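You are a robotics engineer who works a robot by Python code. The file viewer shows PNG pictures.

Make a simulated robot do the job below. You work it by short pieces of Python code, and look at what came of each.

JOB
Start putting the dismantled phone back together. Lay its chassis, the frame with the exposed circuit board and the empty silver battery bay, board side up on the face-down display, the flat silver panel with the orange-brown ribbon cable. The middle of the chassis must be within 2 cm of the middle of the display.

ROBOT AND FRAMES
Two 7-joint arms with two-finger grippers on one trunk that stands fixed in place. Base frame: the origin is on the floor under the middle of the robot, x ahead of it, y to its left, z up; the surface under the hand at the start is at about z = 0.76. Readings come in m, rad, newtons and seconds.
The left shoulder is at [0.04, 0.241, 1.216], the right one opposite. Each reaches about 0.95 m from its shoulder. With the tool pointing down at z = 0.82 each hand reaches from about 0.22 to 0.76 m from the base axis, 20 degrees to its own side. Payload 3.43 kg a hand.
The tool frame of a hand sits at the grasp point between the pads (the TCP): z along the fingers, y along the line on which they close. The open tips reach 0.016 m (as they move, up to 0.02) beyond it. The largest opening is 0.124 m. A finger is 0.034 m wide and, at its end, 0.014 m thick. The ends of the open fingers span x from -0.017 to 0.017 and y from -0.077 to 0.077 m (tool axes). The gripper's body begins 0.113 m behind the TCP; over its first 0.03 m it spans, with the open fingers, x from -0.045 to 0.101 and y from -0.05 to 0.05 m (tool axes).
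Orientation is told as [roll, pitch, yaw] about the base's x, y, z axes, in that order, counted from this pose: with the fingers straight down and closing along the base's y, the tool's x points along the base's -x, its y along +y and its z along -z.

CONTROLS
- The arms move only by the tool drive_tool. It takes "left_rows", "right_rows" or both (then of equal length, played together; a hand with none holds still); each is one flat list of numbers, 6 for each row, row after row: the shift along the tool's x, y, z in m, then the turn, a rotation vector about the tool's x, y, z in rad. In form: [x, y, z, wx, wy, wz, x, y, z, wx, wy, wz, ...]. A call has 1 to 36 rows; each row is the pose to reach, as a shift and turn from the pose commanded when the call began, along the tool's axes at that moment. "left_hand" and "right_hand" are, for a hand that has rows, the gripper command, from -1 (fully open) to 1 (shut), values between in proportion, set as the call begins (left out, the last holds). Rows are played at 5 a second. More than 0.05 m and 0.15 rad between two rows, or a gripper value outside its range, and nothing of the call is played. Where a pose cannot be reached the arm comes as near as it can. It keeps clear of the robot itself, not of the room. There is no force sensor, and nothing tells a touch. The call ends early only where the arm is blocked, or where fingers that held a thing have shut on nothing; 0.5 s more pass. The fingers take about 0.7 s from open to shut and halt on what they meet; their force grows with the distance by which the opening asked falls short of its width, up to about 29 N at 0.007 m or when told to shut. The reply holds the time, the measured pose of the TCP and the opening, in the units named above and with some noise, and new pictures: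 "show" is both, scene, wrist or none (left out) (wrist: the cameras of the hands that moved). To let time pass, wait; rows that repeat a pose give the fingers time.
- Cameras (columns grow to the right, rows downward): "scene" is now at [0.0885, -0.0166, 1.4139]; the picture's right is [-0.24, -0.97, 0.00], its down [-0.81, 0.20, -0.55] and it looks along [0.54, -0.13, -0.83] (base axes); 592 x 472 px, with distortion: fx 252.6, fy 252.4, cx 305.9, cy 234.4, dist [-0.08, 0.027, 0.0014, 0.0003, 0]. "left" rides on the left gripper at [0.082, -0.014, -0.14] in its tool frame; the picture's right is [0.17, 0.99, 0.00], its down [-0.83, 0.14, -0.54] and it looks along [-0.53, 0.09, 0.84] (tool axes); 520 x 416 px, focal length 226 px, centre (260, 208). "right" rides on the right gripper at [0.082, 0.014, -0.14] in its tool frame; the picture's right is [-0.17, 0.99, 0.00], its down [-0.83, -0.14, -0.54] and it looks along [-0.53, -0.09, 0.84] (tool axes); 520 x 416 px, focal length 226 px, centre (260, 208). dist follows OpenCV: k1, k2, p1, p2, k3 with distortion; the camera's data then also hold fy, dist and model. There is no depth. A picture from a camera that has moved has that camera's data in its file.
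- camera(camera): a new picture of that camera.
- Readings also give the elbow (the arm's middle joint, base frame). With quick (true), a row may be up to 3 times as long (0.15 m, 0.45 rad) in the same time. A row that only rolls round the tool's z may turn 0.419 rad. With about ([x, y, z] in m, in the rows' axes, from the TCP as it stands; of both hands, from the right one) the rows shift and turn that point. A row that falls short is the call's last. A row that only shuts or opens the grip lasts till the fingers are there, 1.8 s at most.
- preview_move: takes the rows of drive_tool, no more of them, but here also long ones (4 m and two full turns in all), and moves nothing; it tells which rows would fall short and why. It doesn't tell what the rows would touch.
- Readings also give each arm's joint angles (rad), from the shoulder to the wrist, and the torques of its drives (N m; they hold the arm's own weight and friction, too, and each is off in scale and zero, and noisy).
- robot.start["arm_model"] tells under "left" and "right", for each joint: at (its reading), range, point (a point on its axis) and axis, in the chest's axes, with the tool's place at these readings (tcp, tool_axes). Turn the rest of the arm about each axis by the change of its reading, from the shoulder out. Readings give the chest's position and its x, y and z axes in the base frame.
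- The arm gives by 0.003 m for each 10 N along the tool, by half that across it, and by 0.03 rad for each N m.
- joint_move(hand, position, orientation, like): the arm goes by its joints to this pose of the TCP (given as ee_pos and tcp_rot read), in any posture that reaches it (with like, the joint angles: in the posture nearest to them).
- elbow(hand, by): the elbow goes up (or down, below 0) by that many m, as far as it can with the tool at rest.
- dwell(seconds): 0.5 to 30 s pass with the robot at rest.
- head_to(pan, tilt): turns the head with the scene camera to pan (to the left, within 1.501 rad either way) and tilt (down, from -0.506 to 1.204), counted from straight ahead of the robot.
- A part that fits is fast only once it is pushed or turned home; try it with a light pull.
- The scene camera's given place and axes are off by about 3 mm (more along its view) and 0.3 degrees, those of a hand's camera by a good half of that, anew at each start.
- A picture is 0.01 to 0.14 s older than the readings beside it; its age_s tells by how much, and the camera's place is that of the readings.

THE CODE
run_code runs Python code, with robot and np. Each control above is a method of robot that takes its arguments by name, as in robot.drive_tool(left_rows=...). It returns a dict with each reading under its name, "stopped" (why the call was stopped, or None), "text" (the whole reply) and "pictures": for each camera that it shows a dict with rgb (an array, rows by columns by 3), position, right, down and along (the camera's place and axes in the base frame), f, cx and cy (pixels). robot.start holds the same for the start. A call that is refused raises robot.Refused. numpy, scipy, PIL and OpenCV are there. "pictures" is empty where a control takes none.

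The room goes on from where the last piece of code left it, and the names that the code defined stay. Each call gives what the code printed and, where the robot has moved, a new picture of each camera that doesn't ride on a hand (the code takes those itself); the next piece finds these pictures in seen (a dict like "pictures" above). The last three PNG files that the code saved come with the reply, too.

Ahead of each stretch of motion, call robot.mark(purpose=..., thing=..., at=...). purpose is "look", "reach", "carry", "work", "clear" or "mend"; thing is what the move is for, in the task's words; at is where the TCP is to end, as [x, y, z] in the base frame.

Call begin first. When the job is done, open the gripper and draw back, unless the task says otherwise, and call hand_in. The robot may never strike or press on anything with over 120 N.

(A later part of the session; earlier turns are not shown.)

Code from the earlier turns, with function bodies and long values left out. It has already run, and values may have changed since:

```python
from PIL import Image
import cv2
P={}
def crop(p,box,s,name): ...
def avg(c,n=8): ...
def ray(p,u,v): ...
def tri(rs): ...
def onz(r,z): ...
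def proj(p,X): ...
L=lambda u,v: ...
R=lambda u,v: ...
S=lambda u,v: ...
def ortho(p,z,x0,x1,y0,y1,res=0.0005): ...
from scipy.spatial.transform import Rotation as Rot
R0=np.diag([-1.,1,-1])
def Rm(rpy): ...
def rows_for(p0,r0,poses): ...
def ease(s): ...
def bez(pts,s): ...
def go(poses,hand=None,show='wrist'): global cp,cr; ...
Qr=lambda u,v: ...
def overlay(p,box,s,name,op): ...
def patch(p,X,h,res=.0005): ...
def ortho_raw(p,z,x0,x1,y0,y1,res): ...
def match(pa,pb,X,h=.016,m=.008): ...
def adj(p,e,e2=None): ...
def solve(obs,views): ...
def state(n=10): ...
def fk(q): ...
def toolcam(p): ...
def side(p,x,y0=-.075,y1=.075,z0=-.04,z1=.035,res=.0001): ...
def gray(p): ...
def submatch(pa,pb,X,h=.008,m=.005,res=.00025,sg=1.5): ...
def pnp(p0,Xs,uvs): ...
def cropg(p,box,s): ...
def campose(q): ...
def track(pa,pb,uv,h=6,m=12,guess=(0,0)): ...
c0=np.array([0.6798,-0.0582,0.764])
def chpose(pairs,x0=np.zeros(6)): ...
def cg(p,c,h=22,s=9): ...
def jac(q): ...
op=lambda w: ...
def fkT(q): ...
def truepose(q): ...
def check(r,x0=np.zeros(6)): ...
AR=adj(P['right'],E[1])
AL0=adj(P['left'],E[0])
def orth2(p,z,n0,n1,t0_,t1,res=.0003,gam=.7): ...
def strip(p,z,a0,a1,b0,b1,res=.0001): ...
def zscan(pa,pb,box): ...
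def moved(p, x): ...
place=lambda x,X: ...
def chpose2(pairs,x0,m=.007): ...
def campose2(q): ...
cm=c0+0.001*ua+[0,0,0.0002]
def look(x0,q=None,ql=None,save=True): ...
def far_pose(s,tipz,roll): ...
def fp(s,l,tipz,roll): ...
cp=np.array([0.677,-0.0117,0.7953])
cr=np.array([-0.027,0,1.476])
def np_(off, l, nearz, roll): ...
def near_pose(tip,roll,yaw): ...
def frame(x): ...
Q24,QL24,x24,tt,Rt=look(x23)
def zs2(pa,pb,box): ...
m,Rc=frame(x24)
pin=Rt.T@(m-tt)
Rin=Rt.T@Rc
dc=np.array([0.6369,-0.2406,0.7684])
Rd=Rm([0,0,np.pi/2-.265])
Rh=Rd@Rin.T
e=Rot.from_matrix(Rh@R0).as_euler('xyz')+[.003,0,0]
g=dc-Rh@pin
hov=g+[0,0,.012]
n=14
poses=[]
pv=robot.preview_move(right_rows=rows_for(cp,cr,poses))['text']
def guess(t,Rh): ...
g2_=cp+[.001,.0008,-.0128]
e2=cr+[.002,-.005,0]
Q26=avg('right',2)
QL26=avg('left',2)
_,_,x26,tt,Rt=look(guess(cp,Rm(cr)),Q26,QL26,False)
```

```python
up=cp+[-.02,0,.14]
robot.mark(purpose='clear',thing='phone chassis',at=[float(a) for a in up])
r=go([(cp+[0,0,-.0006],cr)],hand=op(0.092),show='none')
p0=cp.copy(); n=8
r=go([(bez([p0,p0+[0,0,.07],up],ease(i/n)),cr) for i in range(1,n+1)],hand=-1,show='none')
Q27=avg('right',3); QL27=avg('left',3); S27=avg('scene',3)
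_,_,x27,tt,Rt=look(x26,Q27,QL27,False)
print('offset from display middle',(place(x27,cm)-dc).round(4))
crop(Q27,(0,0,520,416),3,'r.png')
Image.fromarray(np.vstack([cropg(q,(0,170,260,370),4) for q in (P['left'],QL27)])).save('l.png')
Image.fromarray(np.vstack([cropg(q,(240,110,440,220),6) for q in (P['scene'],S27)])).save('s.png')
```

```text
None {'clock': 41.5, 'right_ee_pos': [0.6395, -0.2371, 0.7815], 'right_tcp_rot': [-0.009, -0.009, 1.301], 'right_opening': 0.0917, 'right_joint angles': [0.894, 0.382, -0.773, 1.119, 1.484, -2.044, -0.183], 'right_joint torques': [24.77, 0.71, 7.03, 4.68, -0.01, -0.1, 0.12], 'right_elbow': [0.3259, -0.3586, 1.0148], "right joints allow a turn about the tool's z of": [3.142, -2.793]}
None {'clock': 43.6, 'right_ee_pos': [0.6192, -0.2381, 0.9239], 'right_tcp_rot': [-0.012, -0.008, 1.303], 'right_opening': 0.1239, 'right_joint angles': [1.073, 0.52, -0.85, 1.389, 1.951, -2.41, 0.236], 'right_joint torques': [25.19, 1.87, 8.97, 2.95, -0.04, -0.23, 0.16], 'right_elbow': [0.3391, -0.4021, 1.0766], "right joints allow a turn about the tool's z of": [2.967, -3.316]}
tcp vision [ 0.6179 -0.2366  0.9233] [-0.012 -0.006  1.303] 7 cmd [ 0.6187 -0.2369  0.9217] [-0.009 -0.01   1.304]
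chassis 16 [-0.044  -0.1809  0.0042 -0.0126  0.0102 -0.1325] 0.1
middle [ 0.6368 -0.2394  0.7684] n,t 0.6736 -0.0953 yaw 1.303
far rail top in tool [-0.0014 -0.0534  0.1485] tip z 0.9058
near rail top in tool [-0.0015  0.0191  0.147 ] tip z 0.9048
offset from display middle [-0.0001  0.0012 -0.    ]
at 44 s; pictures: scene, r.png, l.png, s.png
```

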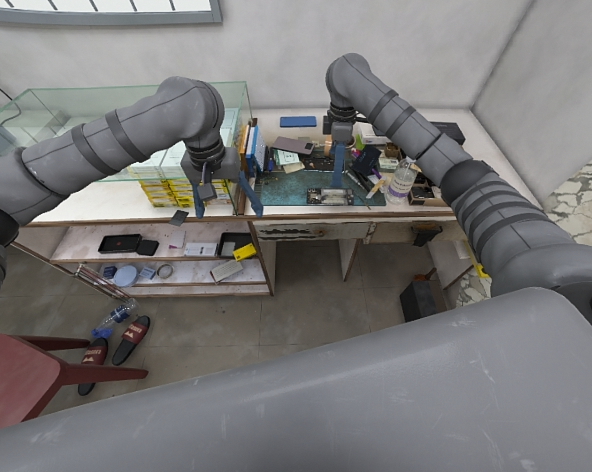

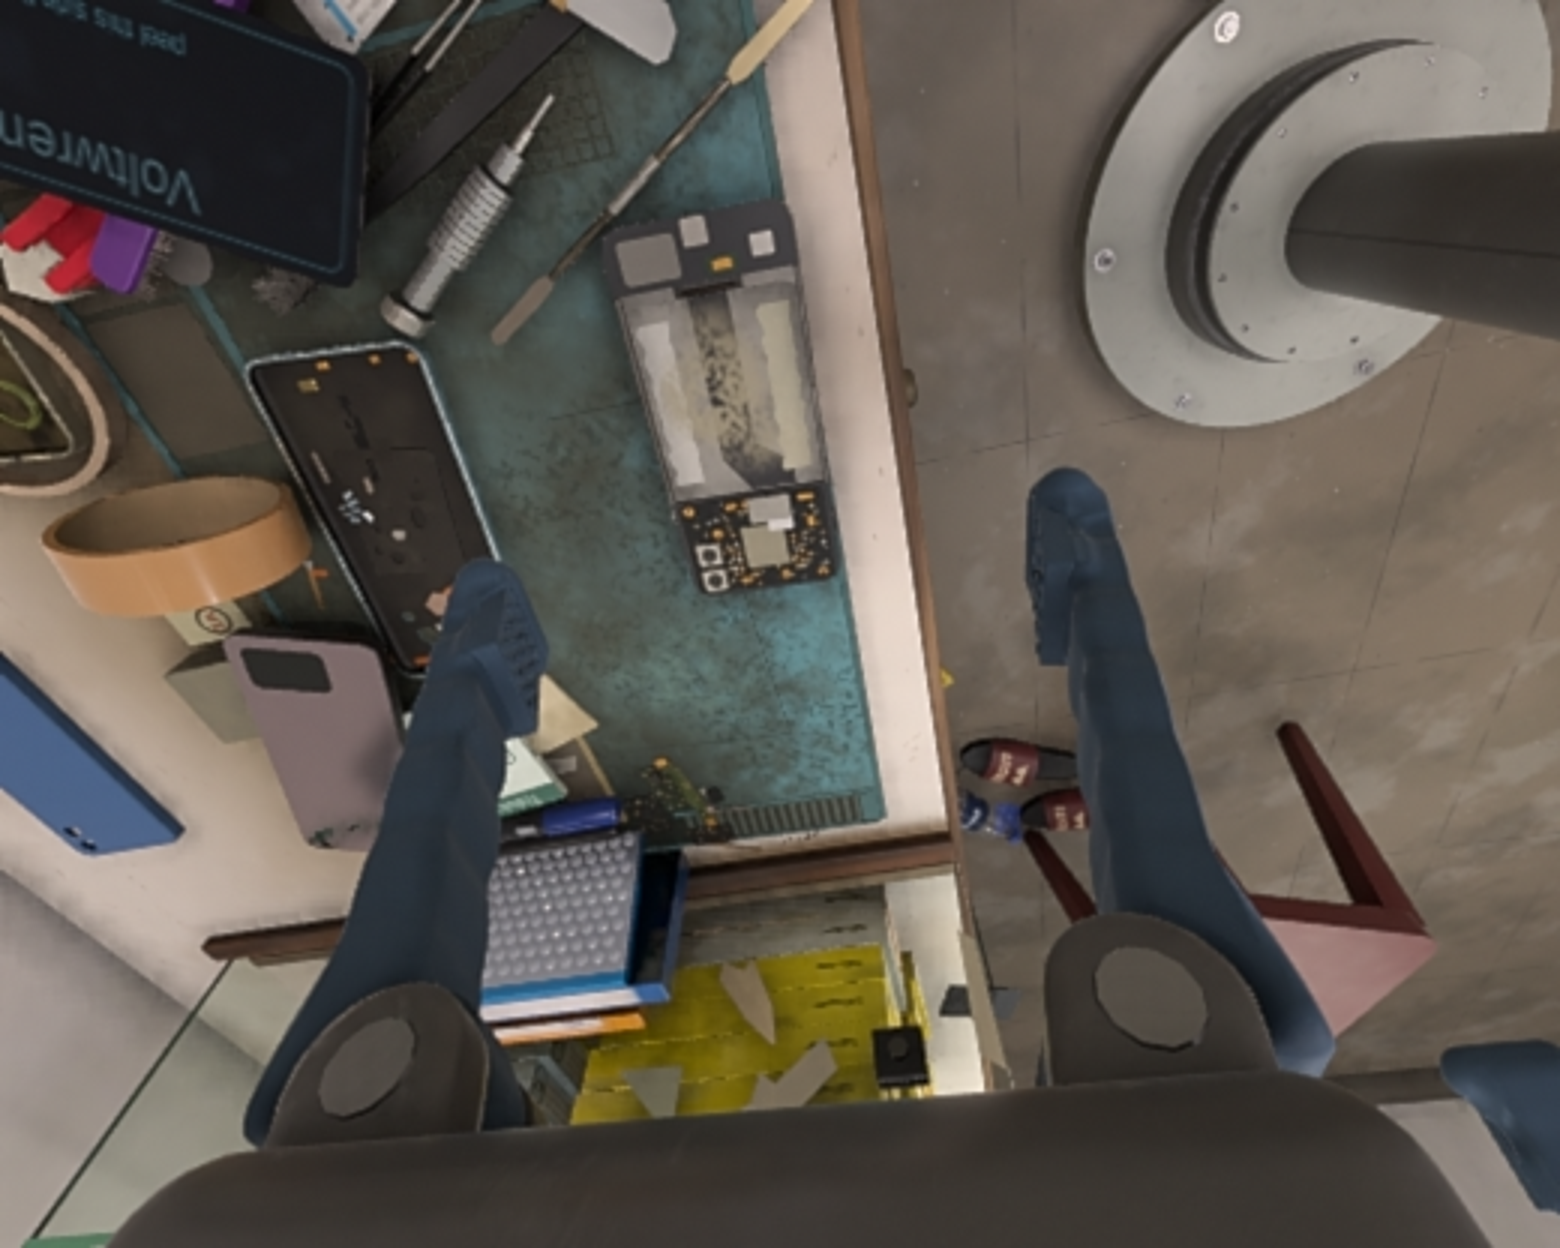

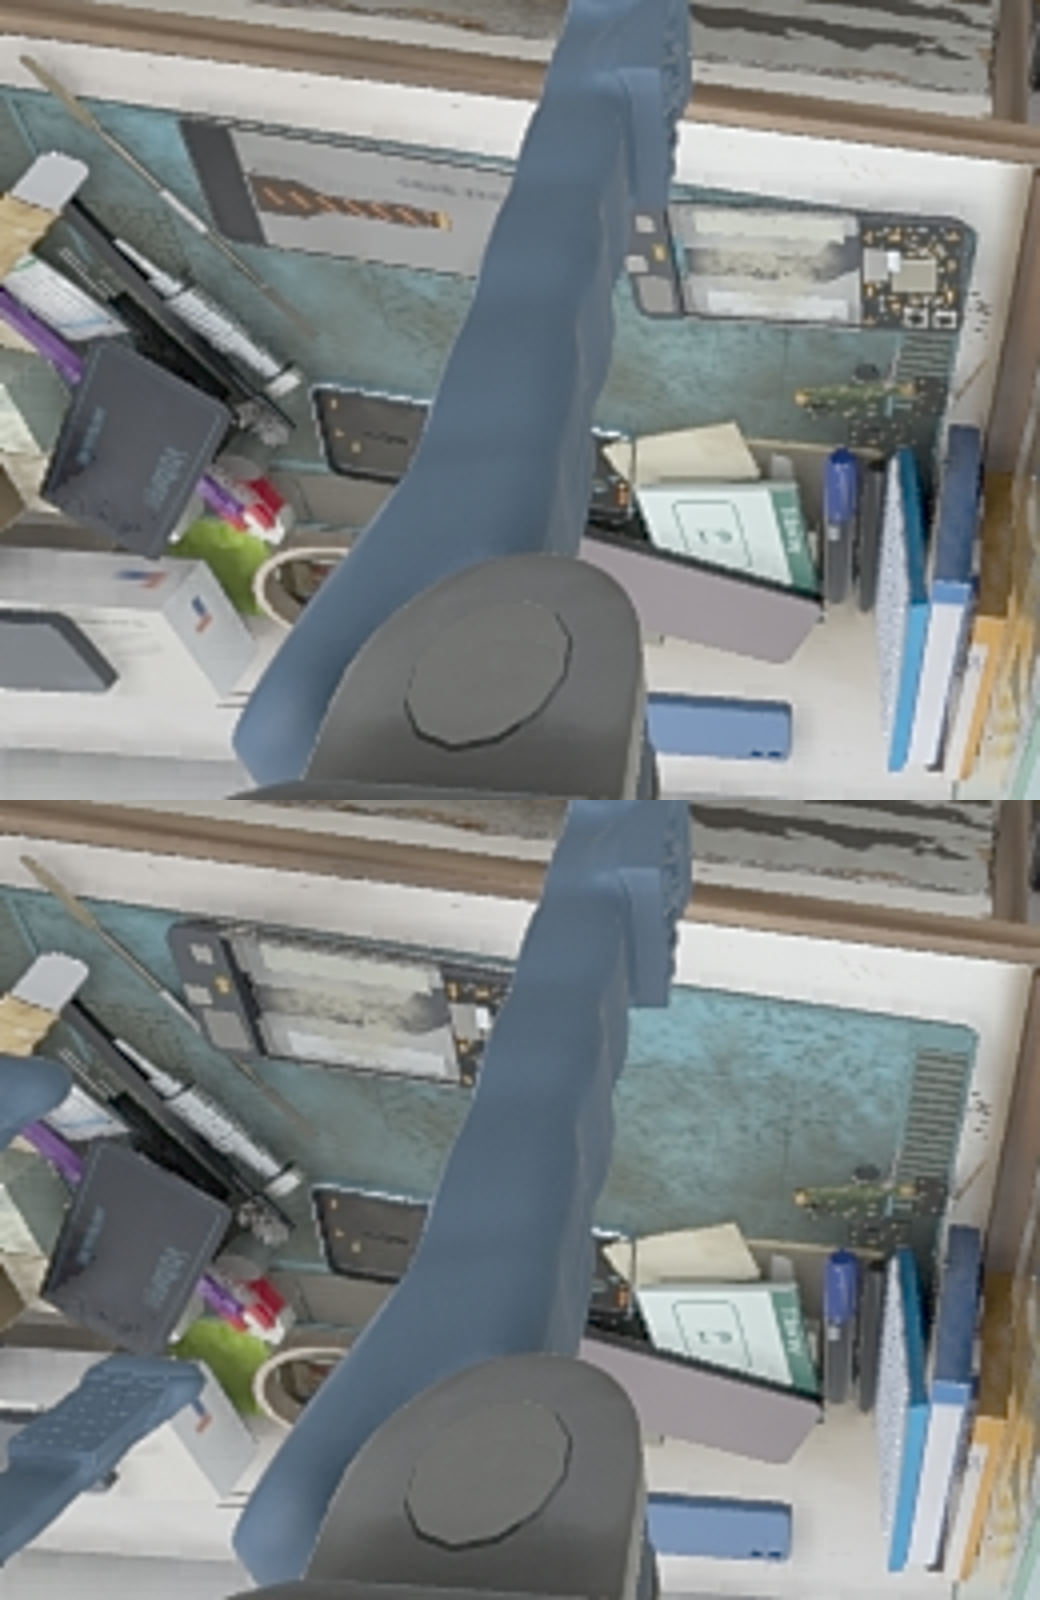

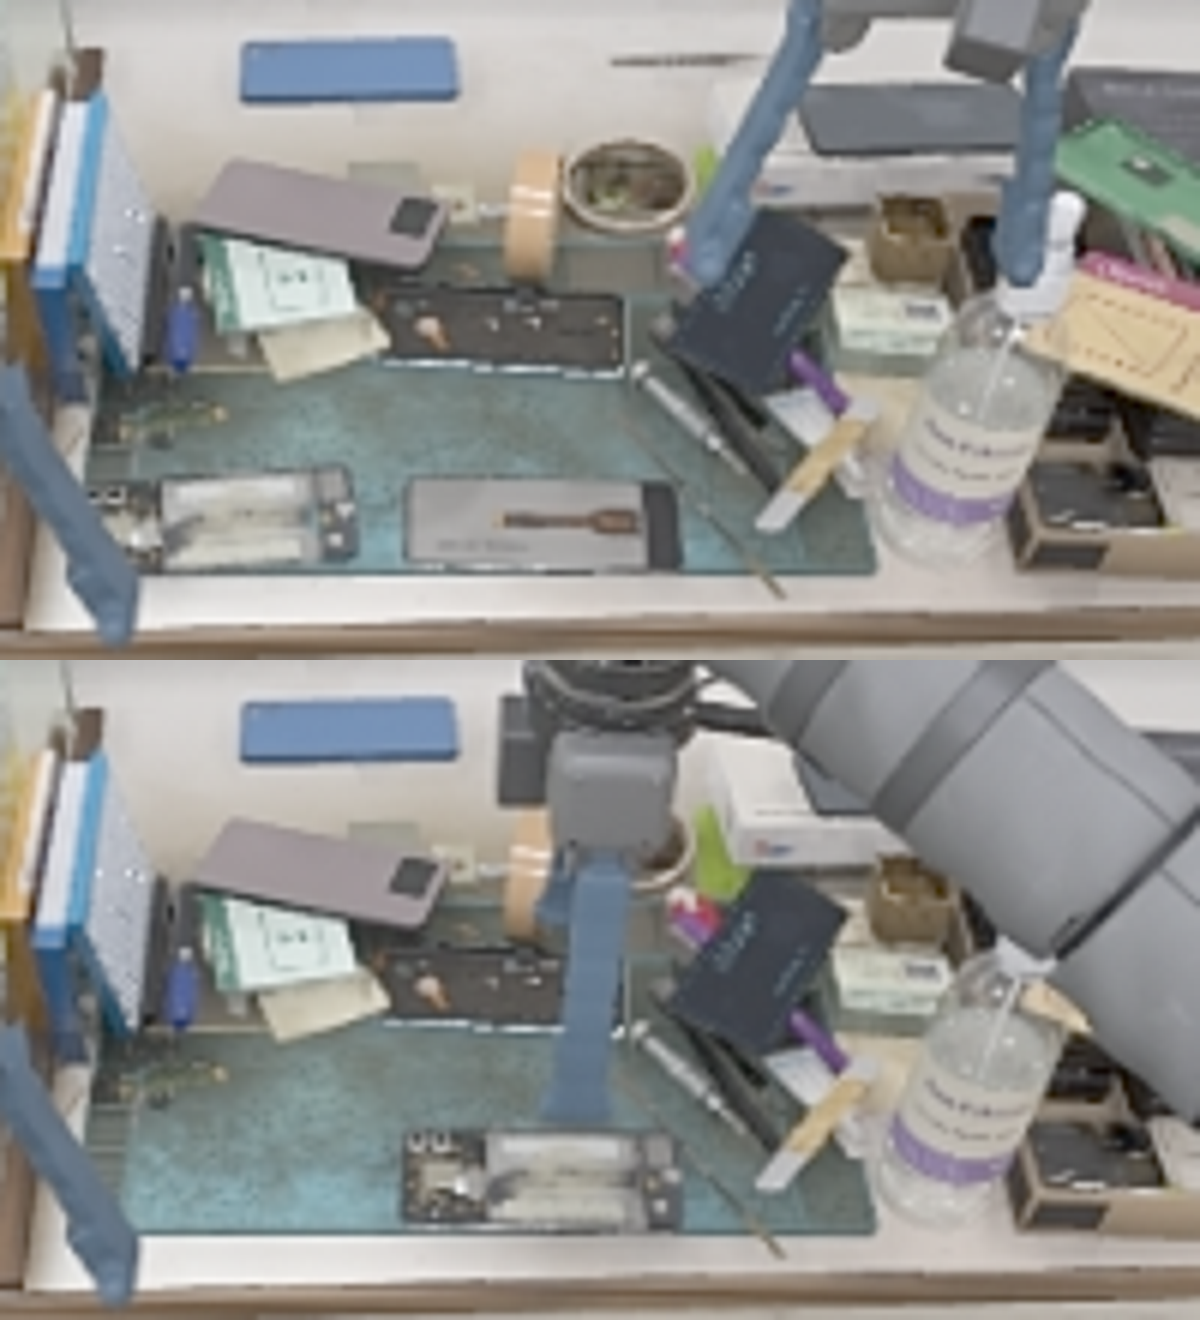

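Request:
hand_in()

```text
Handed in.
```

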